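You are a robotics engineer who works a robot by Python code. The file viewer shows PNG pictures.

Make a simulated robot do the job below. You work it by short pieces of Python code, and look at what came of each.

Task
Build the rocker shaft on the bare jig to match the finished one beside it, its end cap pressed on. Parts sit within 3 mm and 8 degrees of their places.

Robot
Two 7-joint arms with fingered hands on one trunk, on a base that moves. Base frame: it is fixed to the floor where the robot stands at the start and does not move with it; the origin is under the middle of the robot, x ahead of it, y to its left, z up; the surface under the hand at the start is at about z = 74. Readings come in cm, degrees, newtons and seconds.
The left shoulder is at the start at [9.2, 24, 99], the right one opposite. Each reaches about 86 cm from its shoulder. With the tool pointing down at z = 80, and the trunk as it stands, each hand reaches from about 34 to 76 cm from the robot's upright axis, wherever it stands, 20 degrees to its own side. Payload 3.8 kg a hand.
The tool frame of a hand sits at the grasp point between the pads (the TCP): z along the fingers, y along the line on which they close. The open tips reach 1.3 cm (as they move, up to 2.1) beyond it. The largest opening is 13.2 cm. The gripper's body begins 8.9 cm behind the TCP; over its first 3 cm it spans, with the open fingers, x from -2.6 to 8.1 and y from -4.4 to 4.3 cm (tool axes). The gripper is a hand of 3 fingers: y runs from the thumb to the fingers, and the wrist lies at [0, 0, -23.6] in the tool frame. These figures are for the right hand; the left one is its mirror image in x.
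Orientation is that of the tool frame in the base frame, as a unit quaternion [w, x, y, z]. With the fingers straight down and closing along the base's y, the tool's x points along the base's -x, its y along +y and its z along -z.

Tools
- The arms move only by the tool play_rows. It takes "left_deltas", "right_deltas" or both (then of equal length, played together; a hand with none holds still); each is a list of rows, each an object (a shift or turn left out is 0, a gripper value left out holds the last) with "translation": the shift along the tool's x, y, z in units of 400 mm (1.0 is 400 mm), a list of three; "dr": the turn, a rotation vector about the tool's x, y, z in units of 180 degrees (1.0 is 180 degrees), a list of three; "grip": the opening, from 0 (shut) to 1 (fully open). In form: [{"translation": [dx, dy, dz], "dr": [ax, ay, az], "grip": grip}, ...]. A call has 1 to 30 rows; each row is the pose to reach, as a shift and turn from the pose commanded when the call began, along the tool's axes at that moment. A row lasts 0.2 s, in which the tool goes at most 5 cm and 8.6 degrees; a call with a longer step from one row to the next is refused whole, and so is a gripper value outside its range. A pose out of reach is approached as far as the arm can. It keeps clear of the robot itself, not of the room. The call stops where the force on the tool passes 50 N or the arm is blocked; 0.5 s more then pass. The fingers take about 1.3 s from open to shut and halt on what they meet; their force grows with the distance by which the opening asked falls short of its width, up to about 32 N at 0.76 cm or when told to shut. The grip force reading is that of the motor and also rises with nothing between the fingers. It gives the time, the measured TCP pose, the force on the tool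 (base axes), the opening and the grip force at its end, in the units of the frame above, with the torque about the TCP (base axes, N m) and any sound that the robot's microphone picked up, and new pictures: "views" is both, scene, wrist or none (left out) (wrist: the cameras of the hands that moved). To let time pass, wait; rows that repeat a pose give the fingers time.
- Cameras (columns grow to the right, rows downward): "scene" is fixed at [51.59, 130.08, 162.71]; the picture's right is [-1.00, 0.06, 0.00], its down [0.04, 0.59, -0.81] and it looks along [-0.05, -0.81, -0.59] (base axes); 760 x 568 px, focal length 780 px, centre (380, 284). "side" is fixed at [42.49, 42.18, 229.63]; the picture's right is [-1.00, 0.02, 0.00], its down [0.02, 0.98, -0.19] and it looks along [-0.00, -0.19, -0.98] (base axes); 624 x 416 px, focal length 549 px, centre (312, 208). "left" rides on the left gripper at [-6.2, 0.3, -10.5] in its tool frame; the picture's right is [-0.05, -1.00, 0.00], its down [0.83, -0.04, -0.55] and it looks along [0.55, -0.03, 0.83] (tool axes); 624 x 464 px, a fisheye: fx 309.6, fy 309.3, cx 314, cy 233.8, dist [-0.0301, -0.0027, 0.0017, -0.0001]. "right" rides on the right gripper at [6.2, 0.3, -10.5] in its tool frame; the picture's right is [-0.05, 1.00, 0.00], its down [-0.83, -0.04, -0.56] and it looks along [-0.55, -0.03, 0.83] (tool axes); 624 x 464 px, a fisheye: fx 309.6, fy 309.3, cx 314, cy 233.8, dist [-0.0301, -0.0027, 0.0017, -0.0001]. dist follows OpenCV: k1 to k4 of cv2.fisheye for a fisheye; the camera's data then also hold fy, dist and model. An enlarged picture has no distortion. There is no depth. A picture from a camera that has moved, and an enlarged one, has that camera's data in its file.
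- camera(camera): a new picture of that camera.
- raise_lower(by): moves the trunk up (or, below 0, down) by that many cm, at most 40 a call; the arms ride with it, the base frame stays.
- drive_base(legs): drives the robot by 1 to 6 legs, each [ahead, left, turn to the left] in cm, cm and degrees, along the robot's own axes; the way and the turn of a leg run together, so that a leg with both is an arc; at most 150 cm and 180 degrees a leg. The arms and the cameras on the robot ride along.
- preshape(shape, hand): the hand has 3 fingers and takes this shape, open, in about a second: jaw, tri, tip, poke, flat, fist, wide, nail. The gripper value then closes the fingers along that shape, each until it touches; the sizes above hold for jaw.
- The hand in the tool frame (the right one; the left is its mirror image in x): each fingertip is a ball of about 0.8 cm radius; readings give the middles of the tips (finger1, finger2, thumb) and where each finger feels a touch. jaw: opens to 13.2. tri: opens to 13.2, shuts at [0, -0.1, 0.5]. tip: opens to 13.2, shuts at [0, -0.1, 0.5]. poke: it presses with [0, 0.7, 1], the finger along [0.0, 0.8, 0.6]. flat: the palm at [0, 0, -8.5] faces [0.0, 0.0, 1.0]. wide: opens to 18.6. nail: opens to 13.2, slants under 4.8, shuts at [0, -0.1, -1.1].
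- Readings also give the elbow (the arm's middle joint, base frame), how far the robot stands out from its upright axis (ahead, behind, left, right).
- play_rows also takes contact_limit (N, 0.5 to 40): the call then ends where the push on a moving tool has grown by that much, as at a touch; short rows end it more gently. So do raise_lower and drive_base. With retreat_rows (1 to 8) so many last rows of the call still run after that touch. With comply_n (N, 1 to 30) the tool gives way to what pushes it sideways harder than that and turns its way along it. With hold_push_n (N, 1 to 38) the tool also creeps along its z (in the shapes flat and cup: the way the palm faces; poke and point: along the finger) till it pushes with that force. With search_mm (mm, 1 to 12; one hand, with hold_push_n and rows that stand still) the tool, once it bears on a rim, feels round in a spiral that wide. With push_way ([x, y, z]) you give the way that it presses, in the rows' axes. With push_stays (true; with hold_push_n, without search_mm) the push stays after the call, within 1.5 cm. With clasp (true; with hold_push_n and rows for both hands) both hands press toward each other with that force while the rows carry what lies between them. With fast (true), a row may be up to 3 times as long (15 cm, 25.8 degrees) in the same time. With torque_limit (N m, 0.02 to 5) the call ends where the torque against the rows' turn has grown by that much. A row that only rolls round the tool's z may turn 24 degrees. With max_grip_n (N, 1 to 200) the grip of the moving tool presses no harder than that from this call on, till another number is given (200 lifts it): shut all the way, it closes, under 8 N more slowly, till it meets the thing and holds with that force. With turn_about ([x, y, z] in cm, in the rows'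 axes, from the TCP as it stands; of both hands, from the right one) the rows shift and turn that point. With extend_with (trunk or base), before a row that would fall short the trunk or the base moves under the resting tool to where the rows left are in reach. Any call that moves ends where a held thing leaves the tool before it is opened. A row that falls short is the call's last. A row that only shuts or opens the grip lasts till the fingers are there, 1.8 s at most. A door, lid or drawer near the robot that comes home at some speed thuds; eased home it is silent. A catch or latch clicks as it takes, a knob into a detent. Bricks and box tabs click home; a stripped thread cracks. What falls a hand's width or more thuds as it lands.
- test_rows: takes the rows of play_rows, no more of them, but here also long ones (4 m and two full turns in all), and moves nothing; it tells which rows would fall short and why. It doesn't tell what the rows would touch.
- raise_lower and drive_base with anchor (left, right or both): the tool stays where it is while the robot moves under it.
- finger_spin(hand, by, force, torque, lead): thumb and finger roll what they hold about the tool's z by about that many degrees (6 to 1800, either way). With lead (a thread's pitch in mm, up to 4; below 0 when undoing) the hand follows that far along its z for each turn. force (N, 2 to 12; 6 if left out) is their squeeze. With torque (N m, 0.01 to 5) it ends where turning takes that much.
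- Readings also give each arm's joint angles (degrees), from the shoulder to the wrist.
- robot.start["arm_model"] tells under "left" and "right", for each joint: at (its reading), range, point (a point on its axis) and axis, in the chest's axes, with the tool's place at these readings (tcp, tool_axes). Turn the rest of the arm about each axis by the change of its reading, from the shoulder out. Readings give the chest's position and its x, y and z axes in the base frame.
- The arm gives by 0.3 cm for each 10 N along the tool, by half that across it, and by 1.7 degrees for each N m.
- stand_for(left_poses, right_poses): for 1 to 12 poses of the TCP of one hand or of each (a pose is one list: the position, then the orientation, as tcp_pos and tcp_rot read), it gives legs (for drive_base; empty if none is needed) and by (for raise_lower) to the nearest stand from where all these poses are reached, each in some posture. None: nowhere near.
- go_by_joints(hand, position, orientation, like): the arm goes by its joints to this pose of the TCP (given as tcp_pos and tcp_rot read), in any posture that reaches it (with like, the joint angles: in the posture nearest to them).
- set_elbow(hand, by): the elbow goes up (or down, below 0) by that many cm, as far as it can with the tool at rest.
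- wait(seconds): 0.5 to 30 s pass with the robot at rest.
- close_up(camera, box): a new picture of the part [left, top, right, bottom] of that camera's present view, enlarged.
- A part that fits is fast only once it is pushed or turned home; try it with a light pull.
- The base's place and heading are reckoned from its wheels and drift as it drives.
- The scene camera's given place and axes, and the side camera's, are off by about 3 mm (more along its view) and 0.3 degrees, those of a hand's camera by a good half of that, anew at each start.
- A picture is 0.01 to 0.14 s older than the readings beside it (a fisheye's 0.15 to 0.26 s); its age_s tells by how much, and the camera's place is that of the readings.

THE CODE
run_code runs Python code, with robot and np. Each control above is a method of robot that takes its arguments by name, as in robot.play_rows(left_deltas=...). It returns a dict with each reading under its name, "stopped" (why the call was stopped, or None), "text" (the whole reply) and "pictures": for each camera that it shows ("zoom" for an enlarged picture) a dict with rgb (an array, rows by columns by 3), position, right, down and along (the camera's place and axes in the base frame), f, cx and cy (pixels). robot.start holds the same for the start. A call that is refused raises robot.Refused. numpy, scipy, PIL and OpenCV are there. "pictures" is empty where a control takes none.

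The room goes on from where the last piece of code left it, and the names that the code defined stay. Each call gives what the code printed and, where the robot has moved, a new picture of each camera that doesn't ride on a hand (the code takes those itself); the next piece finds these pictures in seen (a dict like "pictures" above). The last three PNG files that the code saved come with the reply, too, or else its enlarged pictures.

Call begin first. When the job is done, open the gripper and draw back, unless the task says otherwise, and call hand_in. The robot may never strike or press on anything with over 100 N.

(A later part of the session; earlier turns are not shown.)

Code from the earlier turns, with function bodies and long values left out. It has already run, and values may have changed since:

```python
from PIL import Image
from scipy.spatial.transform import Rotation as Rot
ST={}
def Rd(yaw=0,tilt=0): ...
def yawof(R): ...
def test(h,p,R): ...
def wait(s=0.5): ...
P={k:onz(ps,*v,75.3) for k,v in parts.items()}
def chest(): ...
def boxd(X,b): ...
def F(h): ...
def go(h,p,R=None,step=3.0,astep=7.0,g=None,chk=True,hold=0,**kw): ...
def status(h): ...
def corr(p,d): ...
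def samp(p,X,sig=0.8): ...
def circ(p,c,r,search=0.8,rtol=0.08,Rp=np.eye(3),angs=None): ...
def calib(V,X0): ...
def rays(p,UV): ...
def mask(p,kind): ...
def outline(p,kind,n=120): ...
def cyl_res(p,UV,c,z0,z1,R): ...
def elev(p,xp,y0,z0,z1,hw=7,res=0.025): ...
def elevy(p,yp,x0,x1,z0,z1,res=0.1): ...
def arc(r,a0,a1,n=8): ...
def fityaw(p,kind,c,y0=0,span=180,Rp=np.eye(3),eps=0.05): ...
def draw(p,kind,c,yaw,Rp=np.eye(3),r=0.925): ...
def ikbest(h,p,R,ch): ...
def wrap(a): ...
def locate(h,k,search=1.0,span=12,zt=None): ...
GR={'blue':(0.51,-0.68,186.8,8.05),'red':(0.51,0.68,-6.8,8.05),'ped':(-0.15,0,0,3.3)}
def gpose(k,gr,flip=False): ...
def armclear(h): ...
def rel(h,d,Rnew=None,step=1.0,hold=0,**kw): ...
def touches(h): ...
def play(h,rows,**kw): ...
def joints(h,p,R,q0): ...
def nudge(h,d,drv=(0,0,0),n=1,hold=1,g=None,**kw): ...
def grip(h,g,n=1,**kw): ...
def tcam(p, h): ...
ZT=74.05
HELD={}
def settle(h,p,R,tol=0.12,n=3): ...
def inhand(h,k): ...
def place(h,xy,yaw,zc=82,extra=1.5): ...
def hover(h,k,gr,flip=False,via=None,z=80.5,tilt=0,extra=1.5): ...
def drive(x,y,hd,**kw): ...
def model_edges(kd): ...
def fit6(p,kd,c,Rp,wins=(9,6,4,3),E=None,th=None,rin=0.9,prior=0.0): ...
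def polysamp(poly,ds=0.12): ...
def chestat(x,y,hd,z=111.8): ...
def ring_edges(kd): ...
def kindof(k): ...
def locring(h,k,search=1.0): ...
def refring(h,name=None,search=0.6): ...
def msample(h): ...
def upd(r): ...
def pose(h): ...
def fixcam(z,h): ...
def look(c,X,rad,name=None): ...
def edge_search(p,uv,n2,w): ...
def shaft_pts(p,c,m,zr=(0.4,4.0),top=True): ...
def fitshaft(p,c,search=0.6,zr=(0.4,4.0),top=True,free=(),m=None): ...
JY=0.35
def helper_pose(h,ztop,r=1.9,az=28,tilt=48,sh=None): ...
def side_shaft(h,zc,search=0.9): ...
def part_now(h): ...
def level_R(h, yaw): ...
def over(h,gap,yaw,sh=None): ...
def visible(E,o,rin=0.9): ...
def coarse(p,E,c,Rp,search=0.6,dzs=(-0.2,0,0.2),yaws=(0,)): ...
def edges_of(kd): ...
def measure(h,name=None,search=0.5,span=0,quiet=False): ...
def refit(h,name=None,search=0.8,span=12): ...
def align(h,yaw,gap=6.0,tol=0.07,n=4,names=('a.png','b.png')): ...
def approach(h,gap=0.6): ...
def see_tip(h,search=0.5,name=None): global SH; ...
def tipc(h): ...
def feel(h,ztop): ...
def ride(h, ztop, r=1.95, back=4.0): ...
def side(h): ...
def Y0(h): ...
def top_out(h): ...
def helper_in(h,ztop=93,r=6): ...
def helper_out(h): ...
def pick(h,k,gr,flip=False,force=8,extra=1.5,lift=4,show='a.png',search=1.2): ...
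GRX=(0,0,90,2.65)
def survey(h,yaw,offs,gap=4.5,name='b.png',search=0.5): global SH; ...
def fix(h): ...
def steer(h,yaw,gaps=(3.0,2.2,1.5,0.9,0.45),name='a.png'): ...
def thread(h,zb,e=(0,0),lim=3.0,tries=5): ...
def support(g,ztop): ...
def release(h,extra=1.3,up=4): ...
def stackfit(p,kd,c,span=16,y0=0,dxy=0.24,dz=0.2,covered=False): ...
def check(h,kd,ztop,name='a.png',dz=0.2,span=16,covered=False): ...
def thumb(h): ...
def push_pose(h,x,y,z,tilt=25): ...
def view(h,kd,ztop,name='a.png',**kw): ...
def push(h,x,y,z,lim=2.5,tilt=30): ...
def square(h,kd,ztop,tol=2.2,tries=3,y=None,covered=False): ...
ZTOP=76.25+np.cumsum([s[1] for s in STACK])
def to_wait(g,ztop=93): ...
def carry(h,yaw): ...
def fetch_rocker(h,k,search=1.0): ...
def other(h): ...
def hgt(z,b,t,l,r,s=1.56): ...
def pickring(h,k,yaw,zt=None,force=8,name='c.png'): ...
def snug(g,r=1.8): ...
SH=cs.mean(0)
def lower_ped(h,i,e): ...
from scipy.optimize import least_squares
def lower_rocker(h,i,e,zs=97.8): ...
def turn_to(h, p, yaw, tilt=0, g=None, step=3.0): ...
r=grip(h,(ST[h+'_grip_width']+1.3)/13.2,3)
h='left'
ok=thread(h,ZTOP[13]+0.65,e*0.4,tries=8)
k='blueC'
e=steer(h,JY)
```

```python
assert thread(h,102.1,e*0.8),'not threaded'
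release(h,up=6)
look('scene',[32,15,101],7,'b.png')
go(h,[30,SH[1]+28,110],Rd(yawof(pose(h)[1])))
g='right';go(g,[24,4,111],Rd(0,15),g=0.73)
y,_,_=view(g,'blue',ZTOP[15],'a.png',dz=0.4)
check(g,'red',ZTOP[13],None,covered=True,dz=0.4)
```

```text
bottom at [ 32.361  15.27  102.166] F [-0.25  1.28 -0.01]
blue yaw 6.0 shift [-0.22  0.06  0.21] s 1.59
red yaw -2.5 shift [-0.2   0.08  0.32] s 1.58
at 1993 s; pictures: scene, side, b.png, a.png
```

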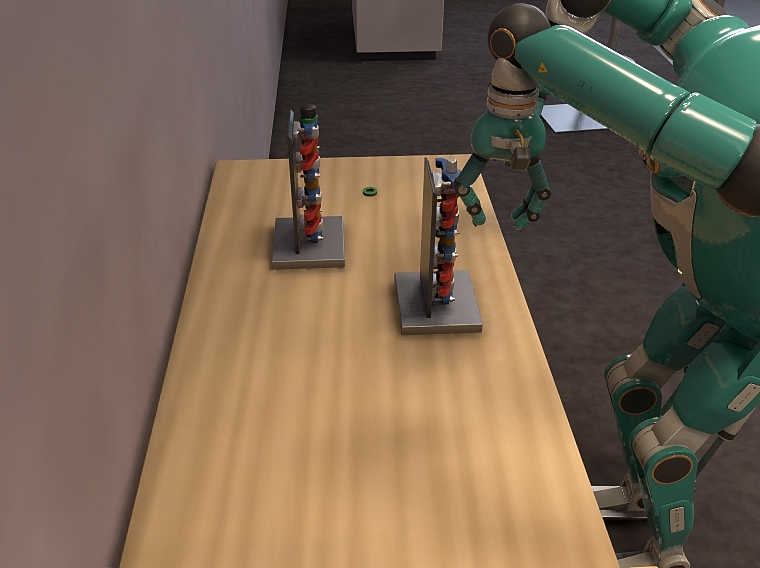

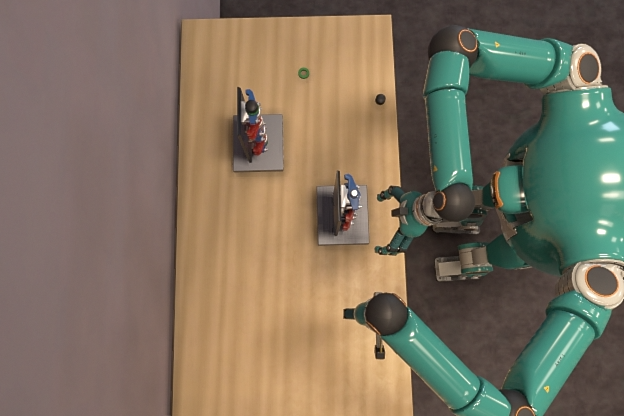

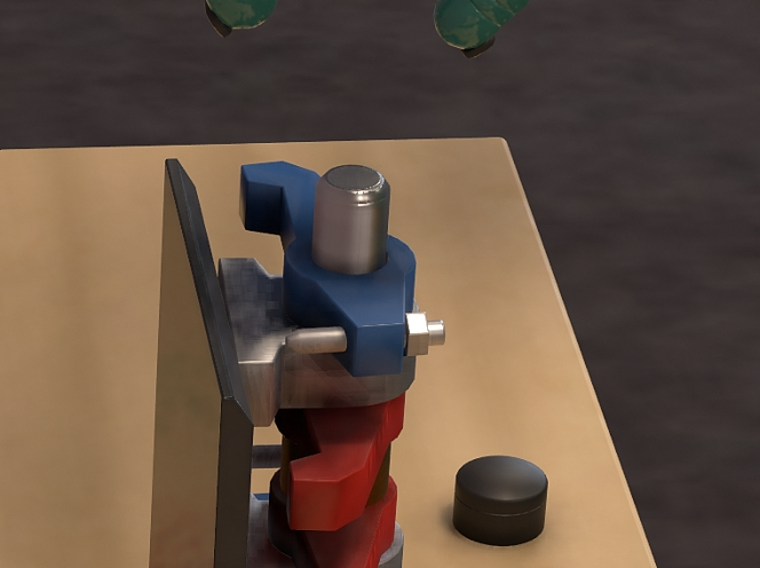

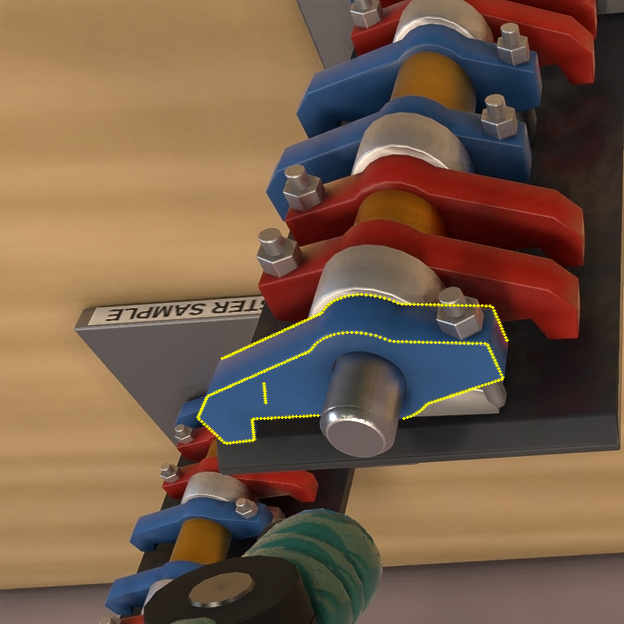

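```python
y=square(g,'blue',ZTOP[15],tol=1.5,y=y)
y2,_,_=view(g,'red',ZTOP[13],'c.png',covered=True,dz=0.4)
if abs(y2-JY)>1.8: y2=square(g,'red',ZTOP[13],tol=1.8,y=y2,covered=True,tries=2)
view(g,'blue',ZTOP[15],'a.png',dz=0.4)
look('scene',[32,15,99],7,'b.png')
```

```text
thumb to [ -2.574   2.776 101.594] None
blue yaw 1.5 shift [-0.02  0.1  -0.01] s 1.60
red yaw -2.75 shift [-0.18  0.12  0.19] s 1.67
thumb to [-2.533 -2.786 98.477] None
red yaw -2.0 shift [-0.06  0.1   0.23] s 1.65
thumb to [-2.474 -2.858 98.357] [None, None, [-0.73, -5.74, 0.76]]
red yaw -1.0 shift [-0.12  0.22  0.26] s 1.62
blue yaw 3.25 shift [-0.12  0.16  0.19] s 1.60
at 2032 s; pictures: scene, side, c.png, a.png, b.png
```

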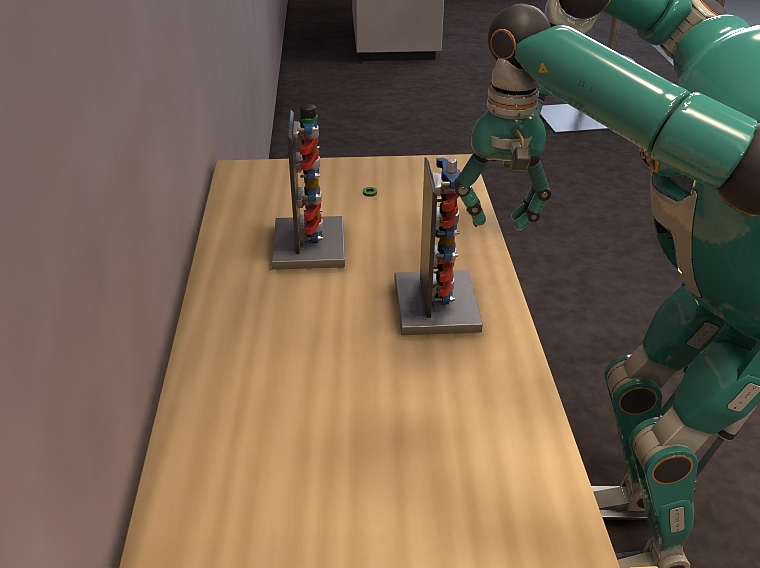

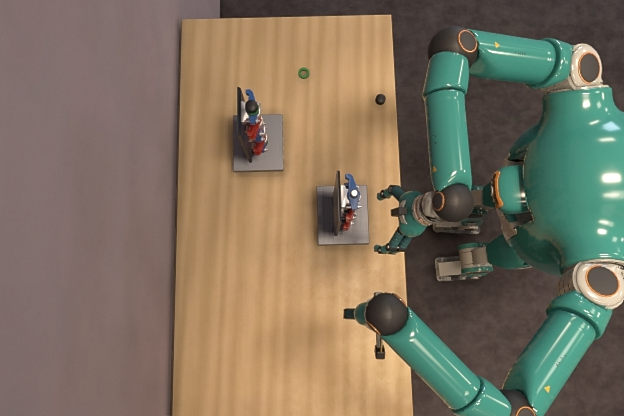

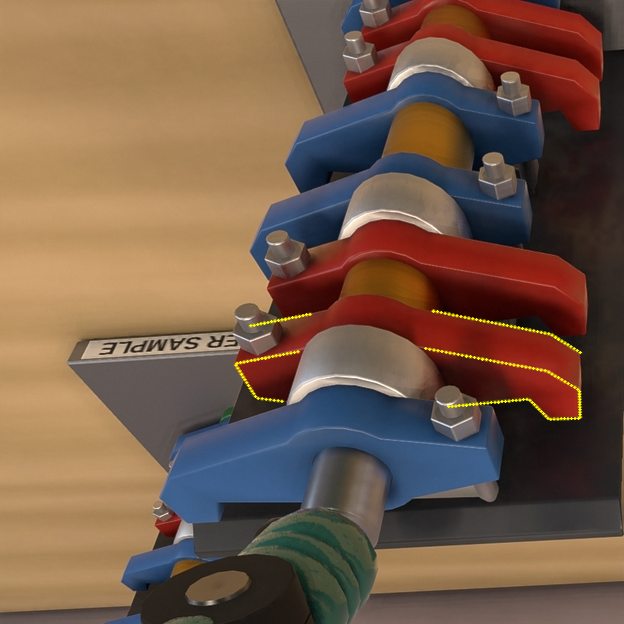

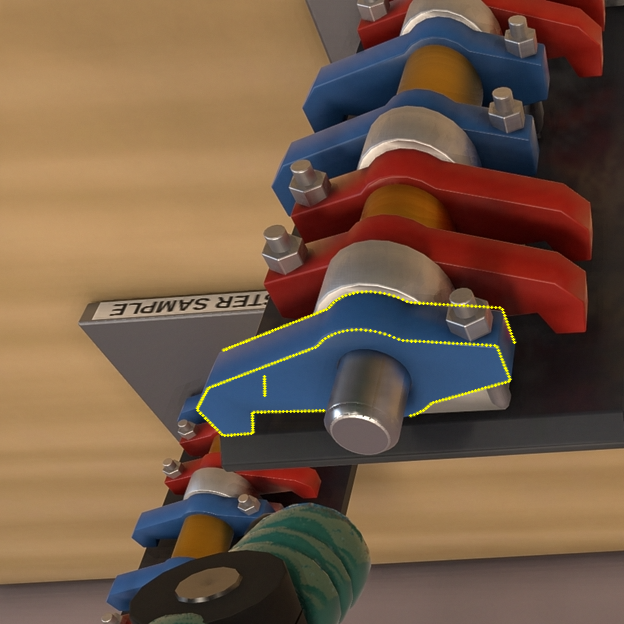

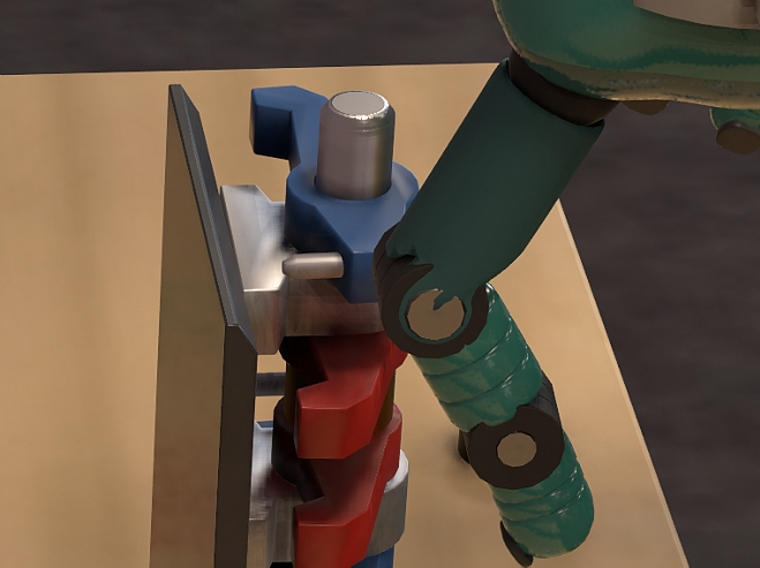

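```python
push(g,-2.44,2.8,ZTOP[15]-0.6)
view(g,'blue',ZTOP[15],'a.png',dz=0.4)
check(g,'red',ZTOP[13],None,covered=True,dz=0.4)
check(g,'red',ZTOP[11],None,covered=True,dz=0.4)
```

```text
thumb to [ -2.507   2.84  101.662] None
blue yaw 1.5 shift [-0.1   0.    0.14] s 1.61
red yaw -2.25 shift [-0.22  0.06  0.34] s 1.61
red yaw 0.5 shift [-0.06 -0.04  0.18] s 1.50
at 2045 s; pictures: scene, side, a.png
```

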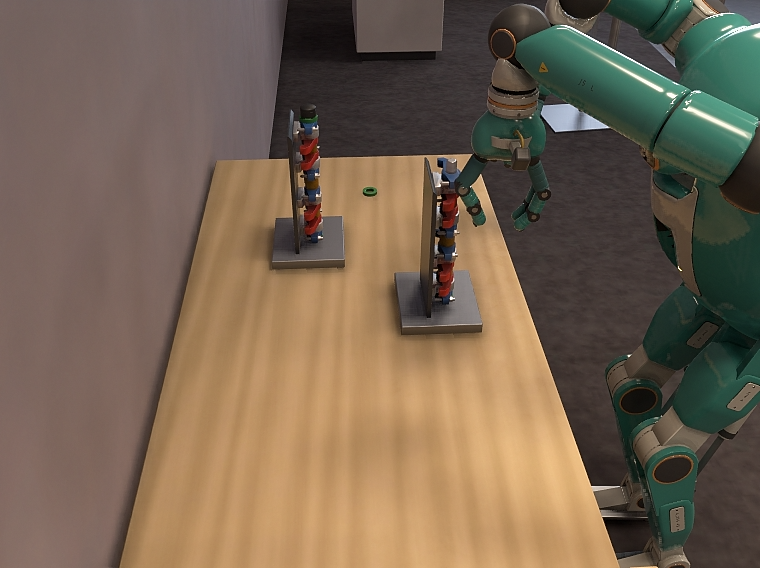

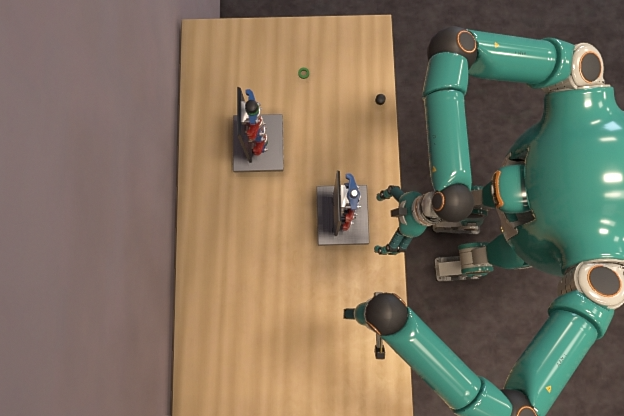

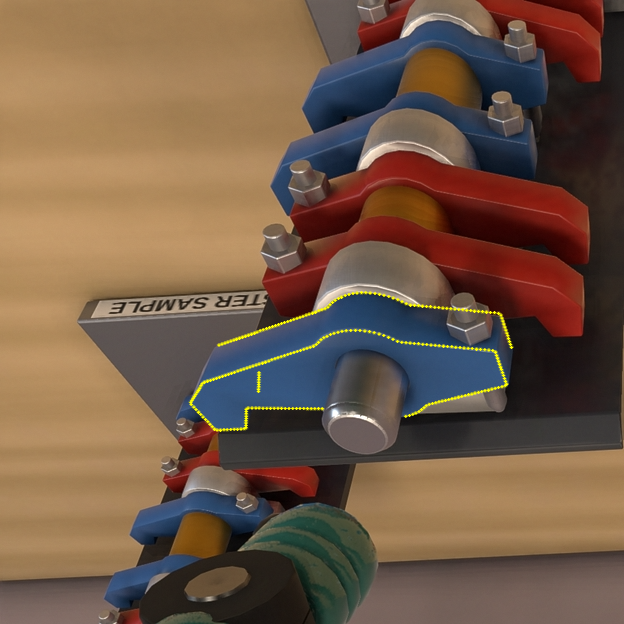

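```python
h='right'
nudge(h,[-2,-4,0.5],n=3);go(h,[28,-14,108],Rd(0))
go('left',[28,48,110],Rd(150))
print(ST['chest position'],ST['trunk travel left (down, up)'])
upd(robot.raise_lower(by=-10));print(ST['chest position'],ST['trunk travel left (down, up)'])
upd(robot.preshape(shape='nail',hand=h))
go(h,[43.5,-29,84],Rd(0),g=4.6/13.2);print(armclear(h))
go(h,[44,-29,80],Rd(0),hold=1);print(armclear(h));status(h);status('left')
z=look(h,P['wB'],4,'a.png');locring(h,'wB',1.2)
print(test(h,[*P['wB'][:2],73.0],Rd(0))['text'][:300])
```

```text
[-18.5, 14.92, 115.79] [-45.1, 3.0]
[-14.52, 14.82, 105.28] [-35.1, 13.0]
{'bare': 32.5, 'master': 13.5, 'table': 15.4, 'wall': 32.9, 'shaft': 37.6}
{'bare': 31.9, 'master': 12.9, 'table': 11.3, 'wall': 32.5, 'shaft': 37.3}
right [ 43.94 -28.96  79.98] yaw 0.11 z [ 0.    -0.004 -1.   ] F [ 0.1 -0.2  0.5] w 4.39 gf 0.0 q [93.0, 68.2, -55.1, 55.7, 83.7, -91.5, -81.7]
left [ 27.9   47.94 100.15] yaw 150.20 z [-0.002  0.001 -1.   ] F [-0.2 -0.2  0.3] w 3.58 gf 0.1 q [99.6, 86.0, -38.6, 103.3, 104.2, -114.7, -73.5]
wB at [ 44.264 -28.82   74.85 ] r 1.035 e 0.0019
every row is in reach
right fingertips at the last pose, as now bent (base frame): [[43.2, -25.6, 74.1], [45.6, -25.6, 74.1], [44.3, -31.9, 74.2]]
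at 2058 s; pictures: scene, side, a.png
```

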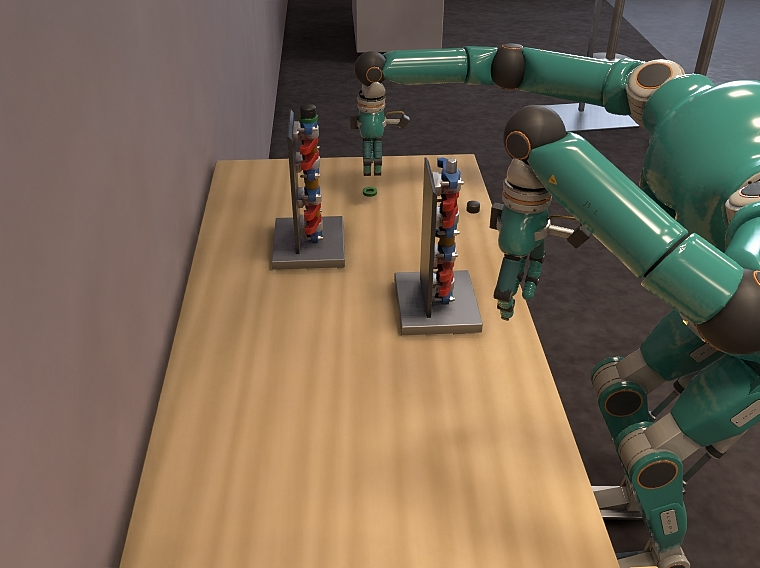

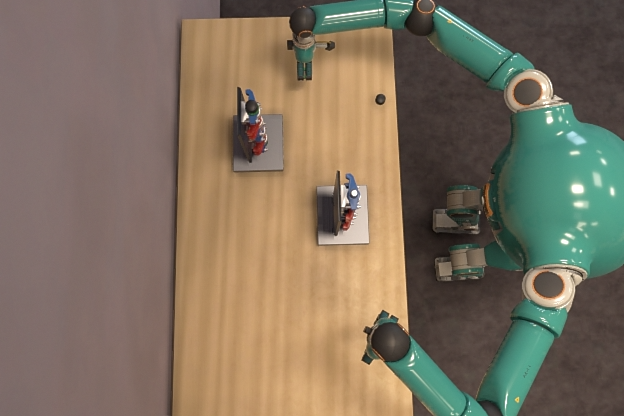

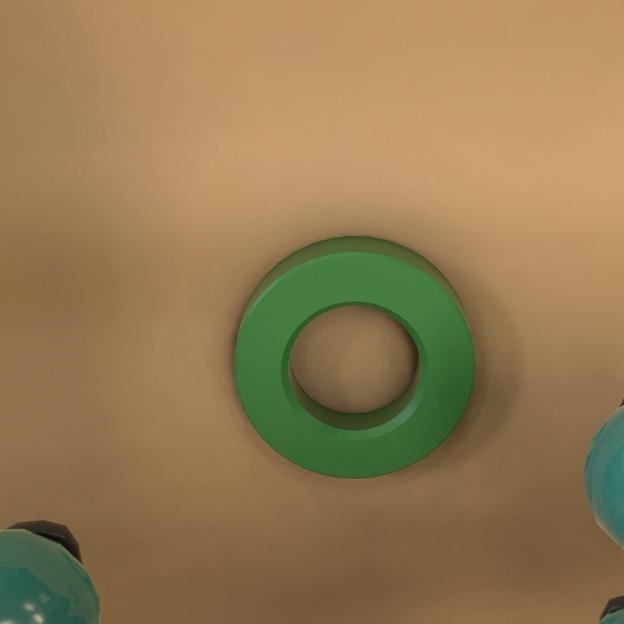

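```python
for p in([32.3,15,110],[32,-4,111.5],[32.3,15,103]): print(test(h,p,Rd(0))['text'][:260])
k='wB';R=Rd(0);off=-R[:2,1]*0.12
go(h,[*(P[k][:2]+off),76.2],R,hold=1);locring(h,k,0.4)
t,R0=pose(h);nudge(h,np.r_[P[k][:2]+off-t[:2],-0.6],np.degrees(Rot.from_matrix(R@R0.T).as_rotvec()),hold=1);locring(h,k,0.4)
e=P[k][:2]+off-pose(h)[0][:2];print(e)
r=nudge(h,np.r_[e*0.7,-2.6],n=16,hold=0,contact_limit=3.0);wait(.5);status(h)
z=locring(h,k,0.4);Image.fromarray(z['rgb']).save('a.png');print('offset',P[k][:2]+off-pose(h)[0][:2],ST[h+'_fingertips'],ST.get(h+'_touch'))
```

```text
every row is in reach
right fingertips at the last pose, as now bent (base frame): [[31.3, 18.2, 111.2], [33.7, 18.1, 111.2], [32.5, 11.9, 111.3]]
every row is in reach
right fingertips at the last pose, as now bent (base frame): [[30.9, -0.8, 112.6], [33.3, -0.8, 112.6], [32.1, -7.1, 112.7]]
every row is in reach
right fingertips at the last pose, as now bent (base frame): [[31.4, 18.2, 104.2], [33.8, 18.2, 104.2], [32.5, 11.9, 104.3]]
wB at [ 44.337 -28.838  74.85 ] r 1.002 e 0.0096
Traceback (most recent call last):
  File "code134", line 3, in <module>
    go(h,[*(P[k][:2]+off),76.2],R,hold=1);locring(h,k,0.4)
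                                          ~~~~~~~^^^^^^^^^
  File "code55", line 12, in locring
    if e>0.008 or abs(r_-1.035)>0.04: Image.fromarray(draw(z,kd,c,0,r=r_)).save('bad.png');raise Exception('poor fit')
                                                                                           ^^^^^^^^^^^^^^^^^^^^^^^^^^^
Exception: poor fit
at 2059 s; pictures: scene, side, bad.png
```

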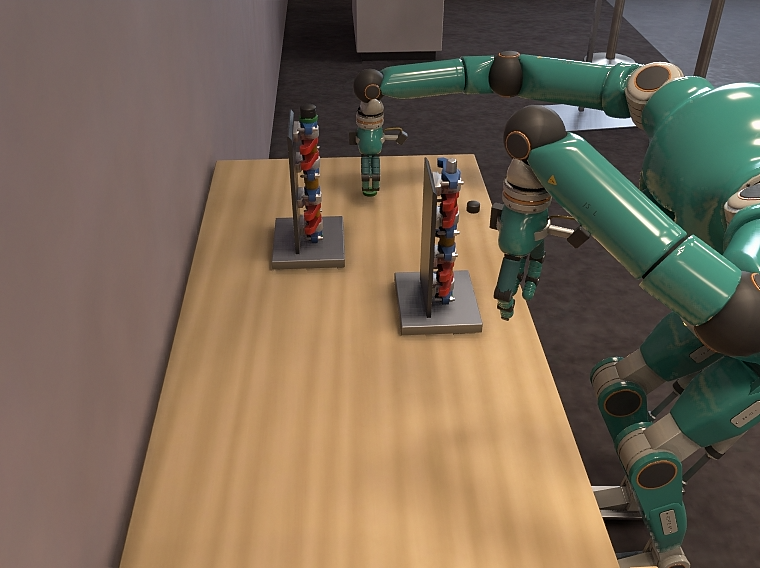

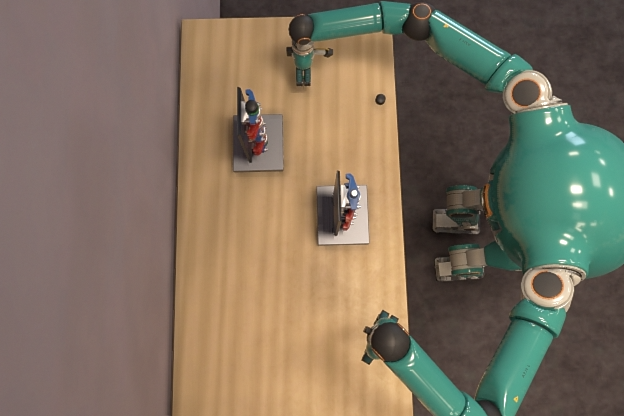

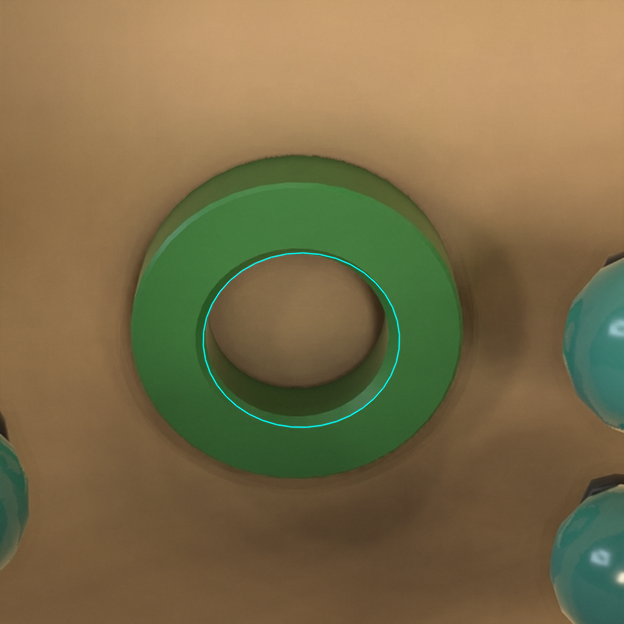

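```python
def locw(h,k):
    wait(.5);z=look(h,np.r_[P[k][:2],ZT+.8],3.0);UV=outline(z,'green')
    r=least_squares(lambda x:cyl_res(z,UV,x[:2],ZT+.03,ZT+.77,x[2]),[*P[k][:2],1.7],loss='cauchy',f_scale=0.02)
    print(k,r.x,'e %.3f'%np.median(np.abs(r.fun)));assert abs(r.x[2]-1.7)<0.08
    P[k]=np.r_[r.x[:2],ZT+.8];return z
locw(h,k)
t,R0=pose(h);nudge(h,np.r_[P[k][:2]+off-t[:2],-0.6],np.degrees(Rot.from_matrix(R@R0.T).as_rotvec()),hold=1);locw(h,k)
e=P[k][:2]+off-pose(h)[0][:2];print(e)
r=nudge(h,np.r_[e*0.7,-2.6],n=16,hold=0,contact_limit=3.0);wait(.5);status(h)
z=locw(h,k);Image.fromarray(z['rgb']).save('a.png');print('offset',P[k][:2]+off-pose(h)[0][:2],ST[h+'_fingertips'],ST.get(h+'_touch'))
```

```text
wB [ 44.312 -28.789   1.688] e 0.004
wB [ 44.385 -28.833   1.697] e 0.004
[0.109 0.016]
STOPPED stopped in row 14 (right hand): the force on the tool changed by as much as was asked; the [ 44.25 -29.    73.76] [0.  0.3 1. ]
right [ 44.26 -29.    73.76] yaw -0.00 z [ 0.004 -0.004 -1.   ] F [ 0.02 -0.36  0.64] w 4.46 gf 0.1 q [90.3, 65.3, -58.8, 52.1, 84.6, -84.4, -83.2]
wB [ 44.224 -28.845   1.68 ] e 0.004
offset [-0.102  0.019] [[1.18, 3.06, -1.09], [-1.18, 3.16, -1.14], [-0.03, -3.16, -1.23]] [None, [-1.02, 2.66, -0.34], None]
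at 2065 s; pictures: scene, side, a.png
```

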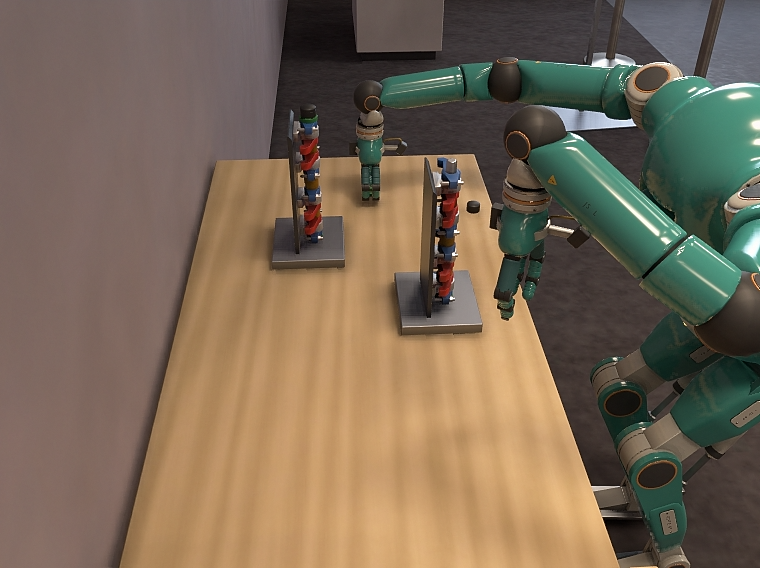

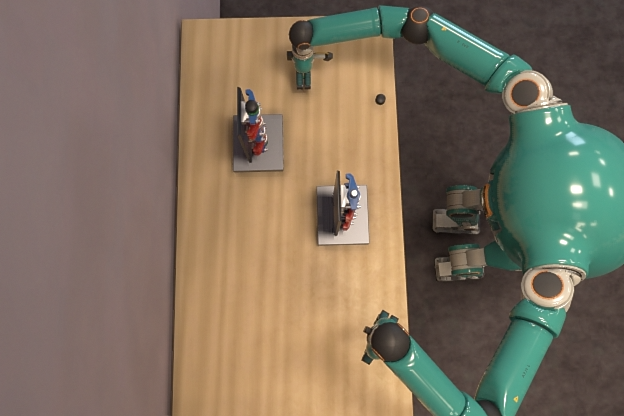

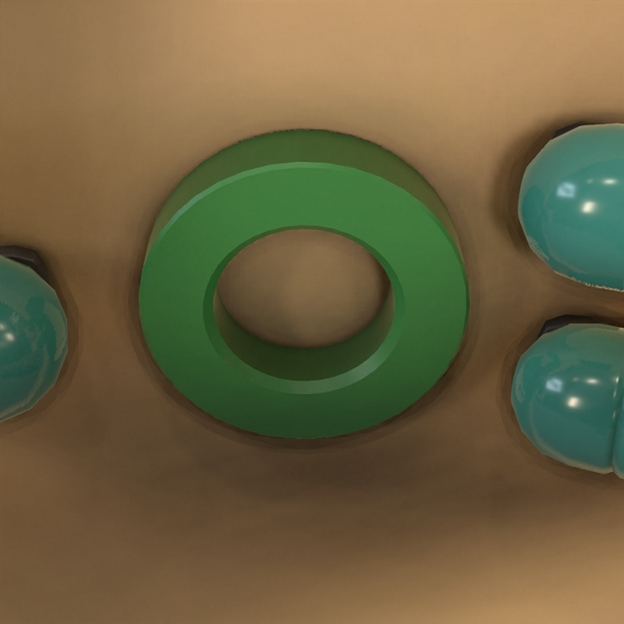

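```python
def measw(h,name=None,search=0.3,dzs=(-0.45,-0.3,-0.15,0,0.15,0.3,0.45)):
    k,c_,Rp=HELD[h];kd=kindof(k);wait(.5);t,R=pose(h)
    z=look(h,t+R@c_,3.0);t,R=pose(h);E=edges_of(kd)
    c,Rw=coarse(z,E,t+R@c_,R@Rp,search,dzs=dzs)
    c,Rw,e,im=fit6(z,kd,c,Rw,E=E,wins=(9,6,5,4,3));c,Rw,e,im=fit6(z,kd,c,Rw,E=E,wins=(4,3))
    cn=R.T@(c-t);Rn=R.T@Rw
    print('in hand',cn,'axis',np.degrees(Rn[:2,2]).round(1),'e %.2f'%e,'w',ST[h+'_grip_width'],'f',ST[h+'_grasp_force'])
    if name: Image.fromarray(im).save(name)
    if e>0.75: Image.fromarray(im).save('bad.png');raise Exception('poor in-hand fit')
    HELD[h]=(k,cn,Rn);return im
inhand(h,k);r=grip(h,0,4,max_grip_n=5,hold_push_n=3);status(h);print(ST[h+'_fingertips'],ST.get(h+'_touch'))
r=nudge(h,[0,0,3.2],n=4);print(r['stopped'])
measw(h,'a.png',search=0.5);print(ST[h+'_fingertips'],ST.get(h+'_touch'))
```

```text
right [ 44.35 -28.99  73.57] yaw -0.00 z [ 0.004 -0.004 -1.   ] F [0.35 0.01 3.19] w 2.68 gf 5.2 q [90.2, 65.1, -58.8, 51.9, 84.6, -84.3, -83.3]
[[1.25, 1.97, -1.07], [-1.19, 1.99, -1.06], [0.03, -2.39, -1.15]] [[0.84, 1.66, -0.55], [-0.88, 1.45, -1.04], [0.03, -1.68, -1.07]]
None
in hand [ 0.05  -0.015 -1.055] axis [ 0.7 -0.8] e 0.52 w 2.66 f 5.2
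[[1.25, 1.97, -1.07], [-1.19, 1.99, -1.06], [0.03, -2.39, -1.15]] [[0.7, 1.48, -0.7], [-0.85, 1.43, -1.07], [0.17, -1.7, -1.0]]
at 2069 s; pictures: scene, side, a.png
```

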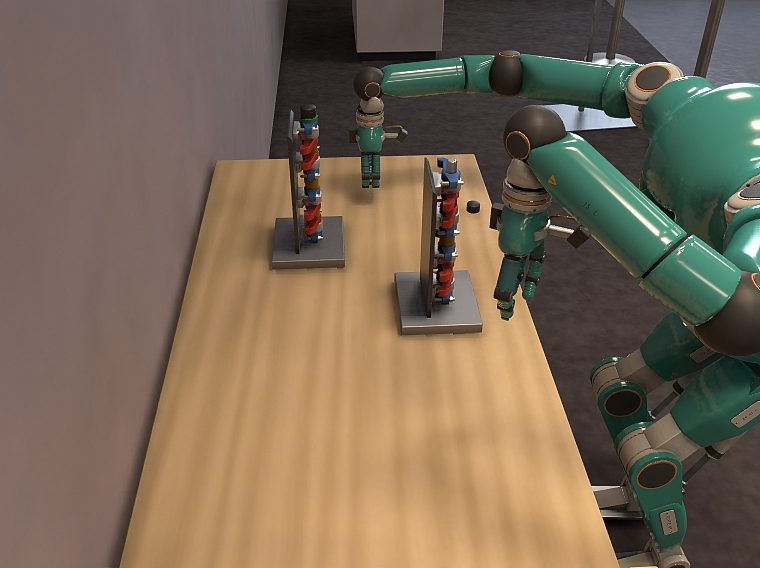

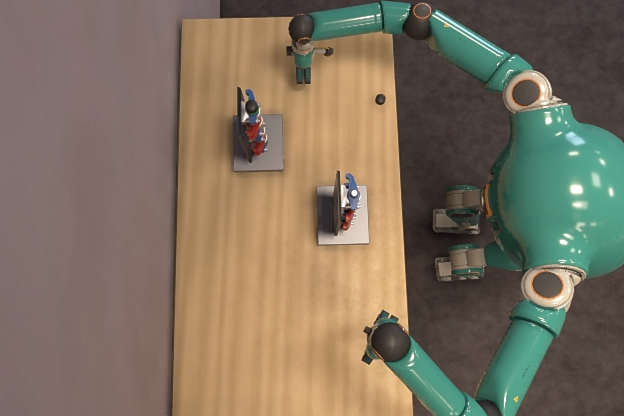

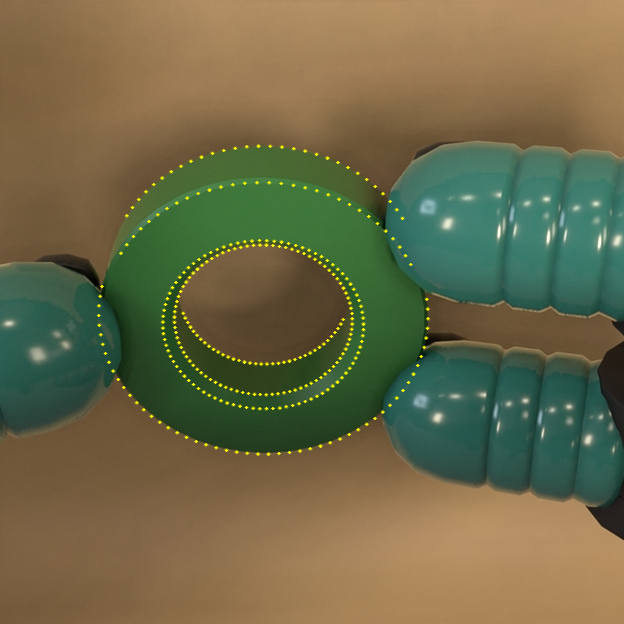

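```python
go(h,[38,-22,84],Rd(0))
r=upd(robot.raise_lower(by=9));print(r['stopped'],ST['chest position'])
go(h,[32,-4,109],Rd(0))
p_,R_=over(h,3.0,0);go(h,p_,R_,hold=1)
measw(h,'a.png');print(ST.get(h+'_touch'))
z=look(h,SH,2.2);c,m,e_,im=fitshaft(z,SH,0.4);print('tip',c,e_,SH);Image.fromarray(im).save('b.png')
```

```text
None [-17.65, 14.96, 114.39]
in hand [ 0.014 -0.007 -1.047] axis [ 1.9 -0.8] e 0.48 w 2.65 f 4.8
[[0.73, 1.52, -0.69], [-0.95, 1.41, -0.96], [0.1, -1.75, -0.96]]
tip [ 32.431  15.094 104.32 ] 0.49993850529301687 [ 32.364  15.052 104.32 ]
at 2076 s; pictures: scene, side, a.png, b.png
```

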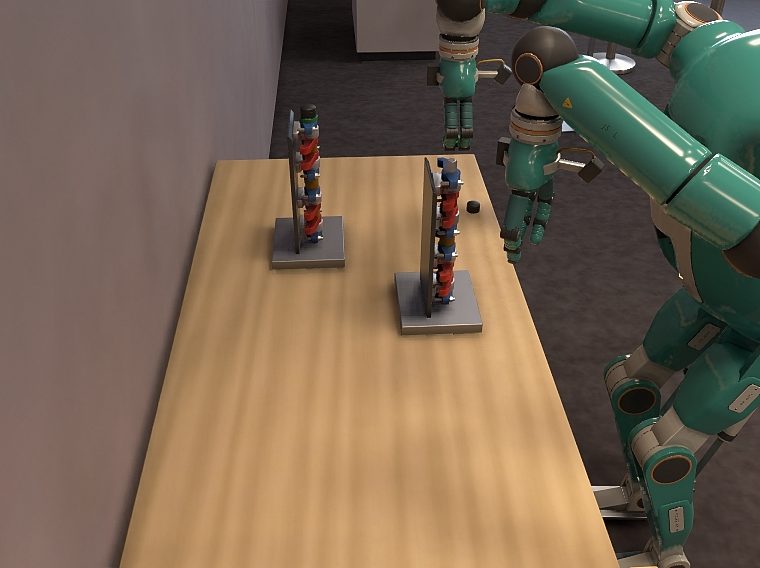

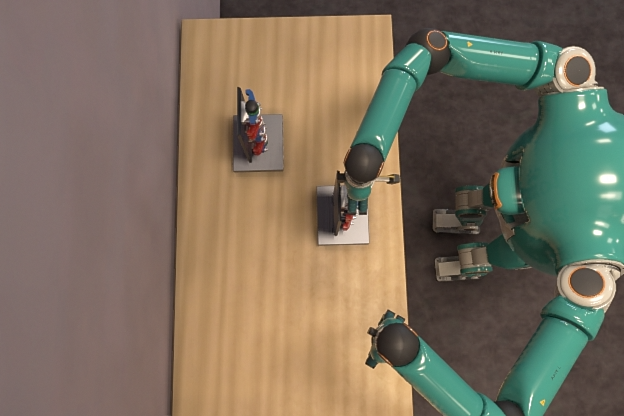

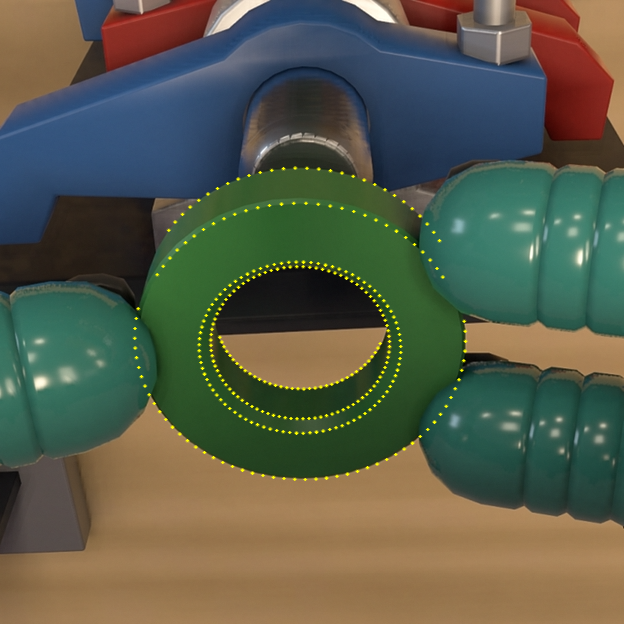

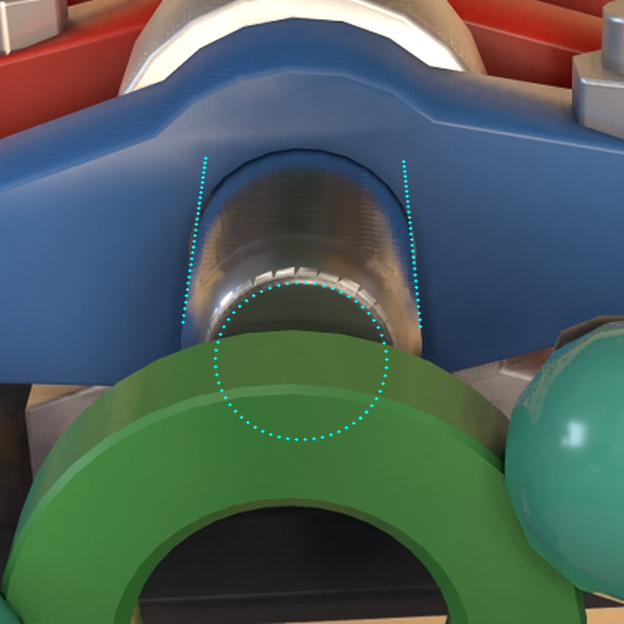

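```python
SH0=SH.copy();SH=(SH+c)/2
e=steer(h,0,gaps=(2.2,1.5,0.9,0.45));print(e)
ok=thread(h,ZTOP[15]+0.5,e*0.5,lim=2.5,tries=4);print(ok)
z=look(h,part_now(h)[0],3.5,'c.png');look('scene',[32,15,103],5,'b.png');status(h)
```

```text
in hand [-0.004 -0.019 -1.032] axis [ 2.8 -1. ] yaw rel -1.5 e 0.47
  gap 2.23 off [ 0.019 -0.104] tilt [-0.2 -0.1] yaw -1.4
  gap 1.47 off [0.061 0.101] tilt [ 0.2 -0. ] yaw -1.4
  gap 0.97 off [0.041 0.001] tilt [ 0.2 -0. ] yaw -1.4
  gap 0.33 off [0.011 0.076] tilt [ 0.2 -0. ] yaw -1.4
[0.011 0.076]
bottom at [ 32.344  15.089 102.781] F [ 0.1  -0.06 -0.63]
True
right [ 32.327  15.042 102.596] yaw 0.14 z [-0.052 -0.018 -0.998] F [ 0.1  -0.06 -0.63] w 2.42 gf 5.0 q [113.3, 32.5, -69.9, 72.5, 99.8, -100.2, -24.3]
at 2087 s; pictures: scene, side, a.png, c.png, b.png
```

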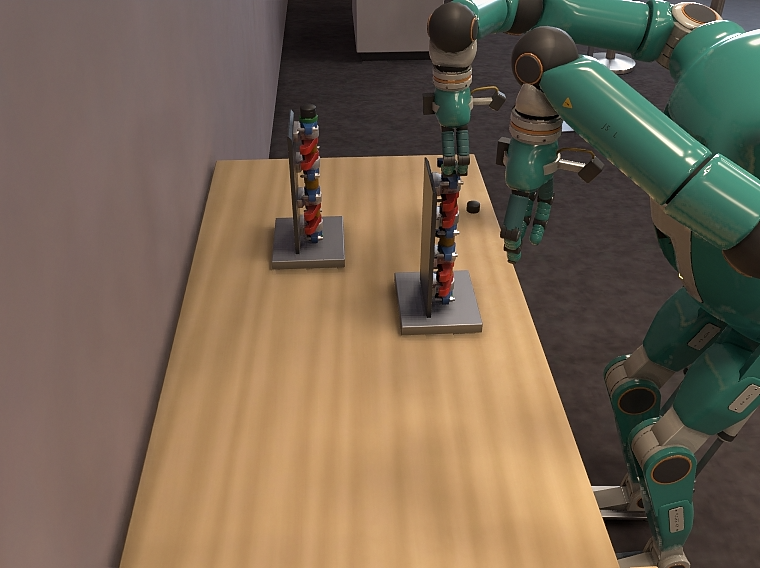

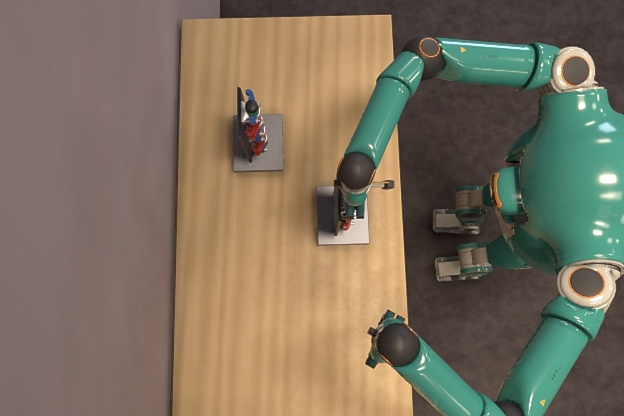

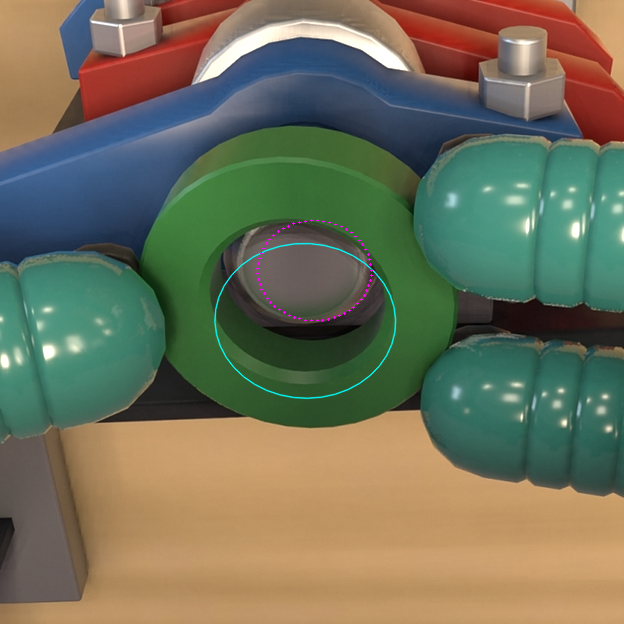

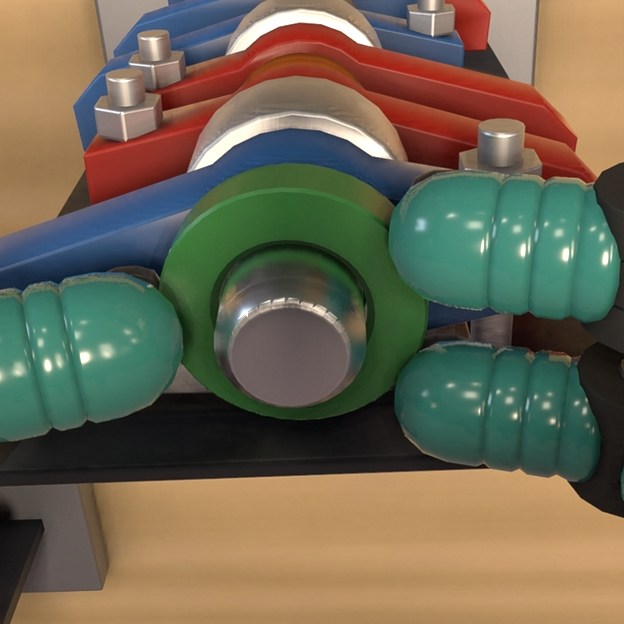

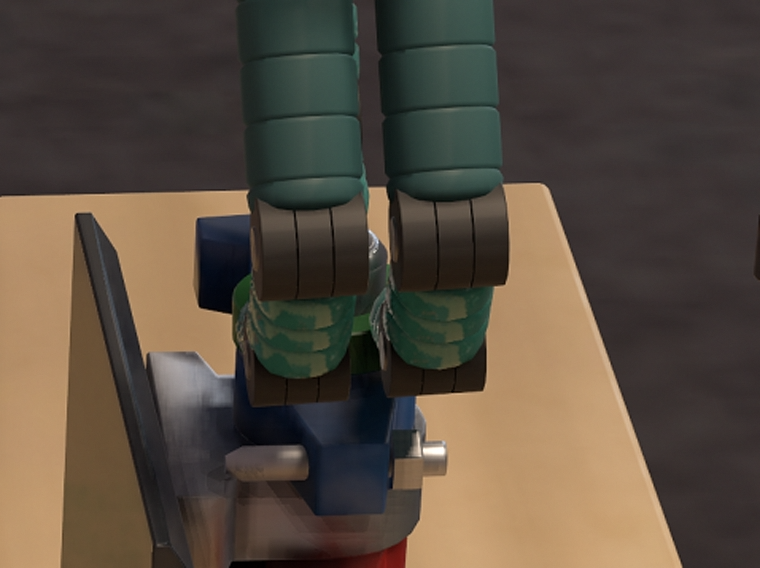

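```python
grip(h,4.2/13.2,3);print(F(h),ST.get(h+'_touch'));HELD.pop(h);nudge(h,[0,0,7],n=7);wait(.5)
upd(robot.preshape(shape='jaw',hand=h));grip(h,0.73,2,max_grip_n=8)
go(h,[25,17,111],Rd(0,20))
view(h,'blue',ZTOP[15],'a.png',dz=0.4,covered=True)
check(h,'red',ZTOP[13],None,covered=True,dz=0.4)
look('scene',[32.4,15,102],4,'b.png');look('scene',[56.7,-7.45,102],4,'c.png')
```

```text
[0.17 0.03 0.03] None
blue yaw 1.5 shift [-0.2   0.16  0.3 ] s 1.54
red yaw -1.25 shift [-0.22  0.16  0.34] s 1.61
at 2097 s; pictures: scene, side, a.png, b.png, c.png
```

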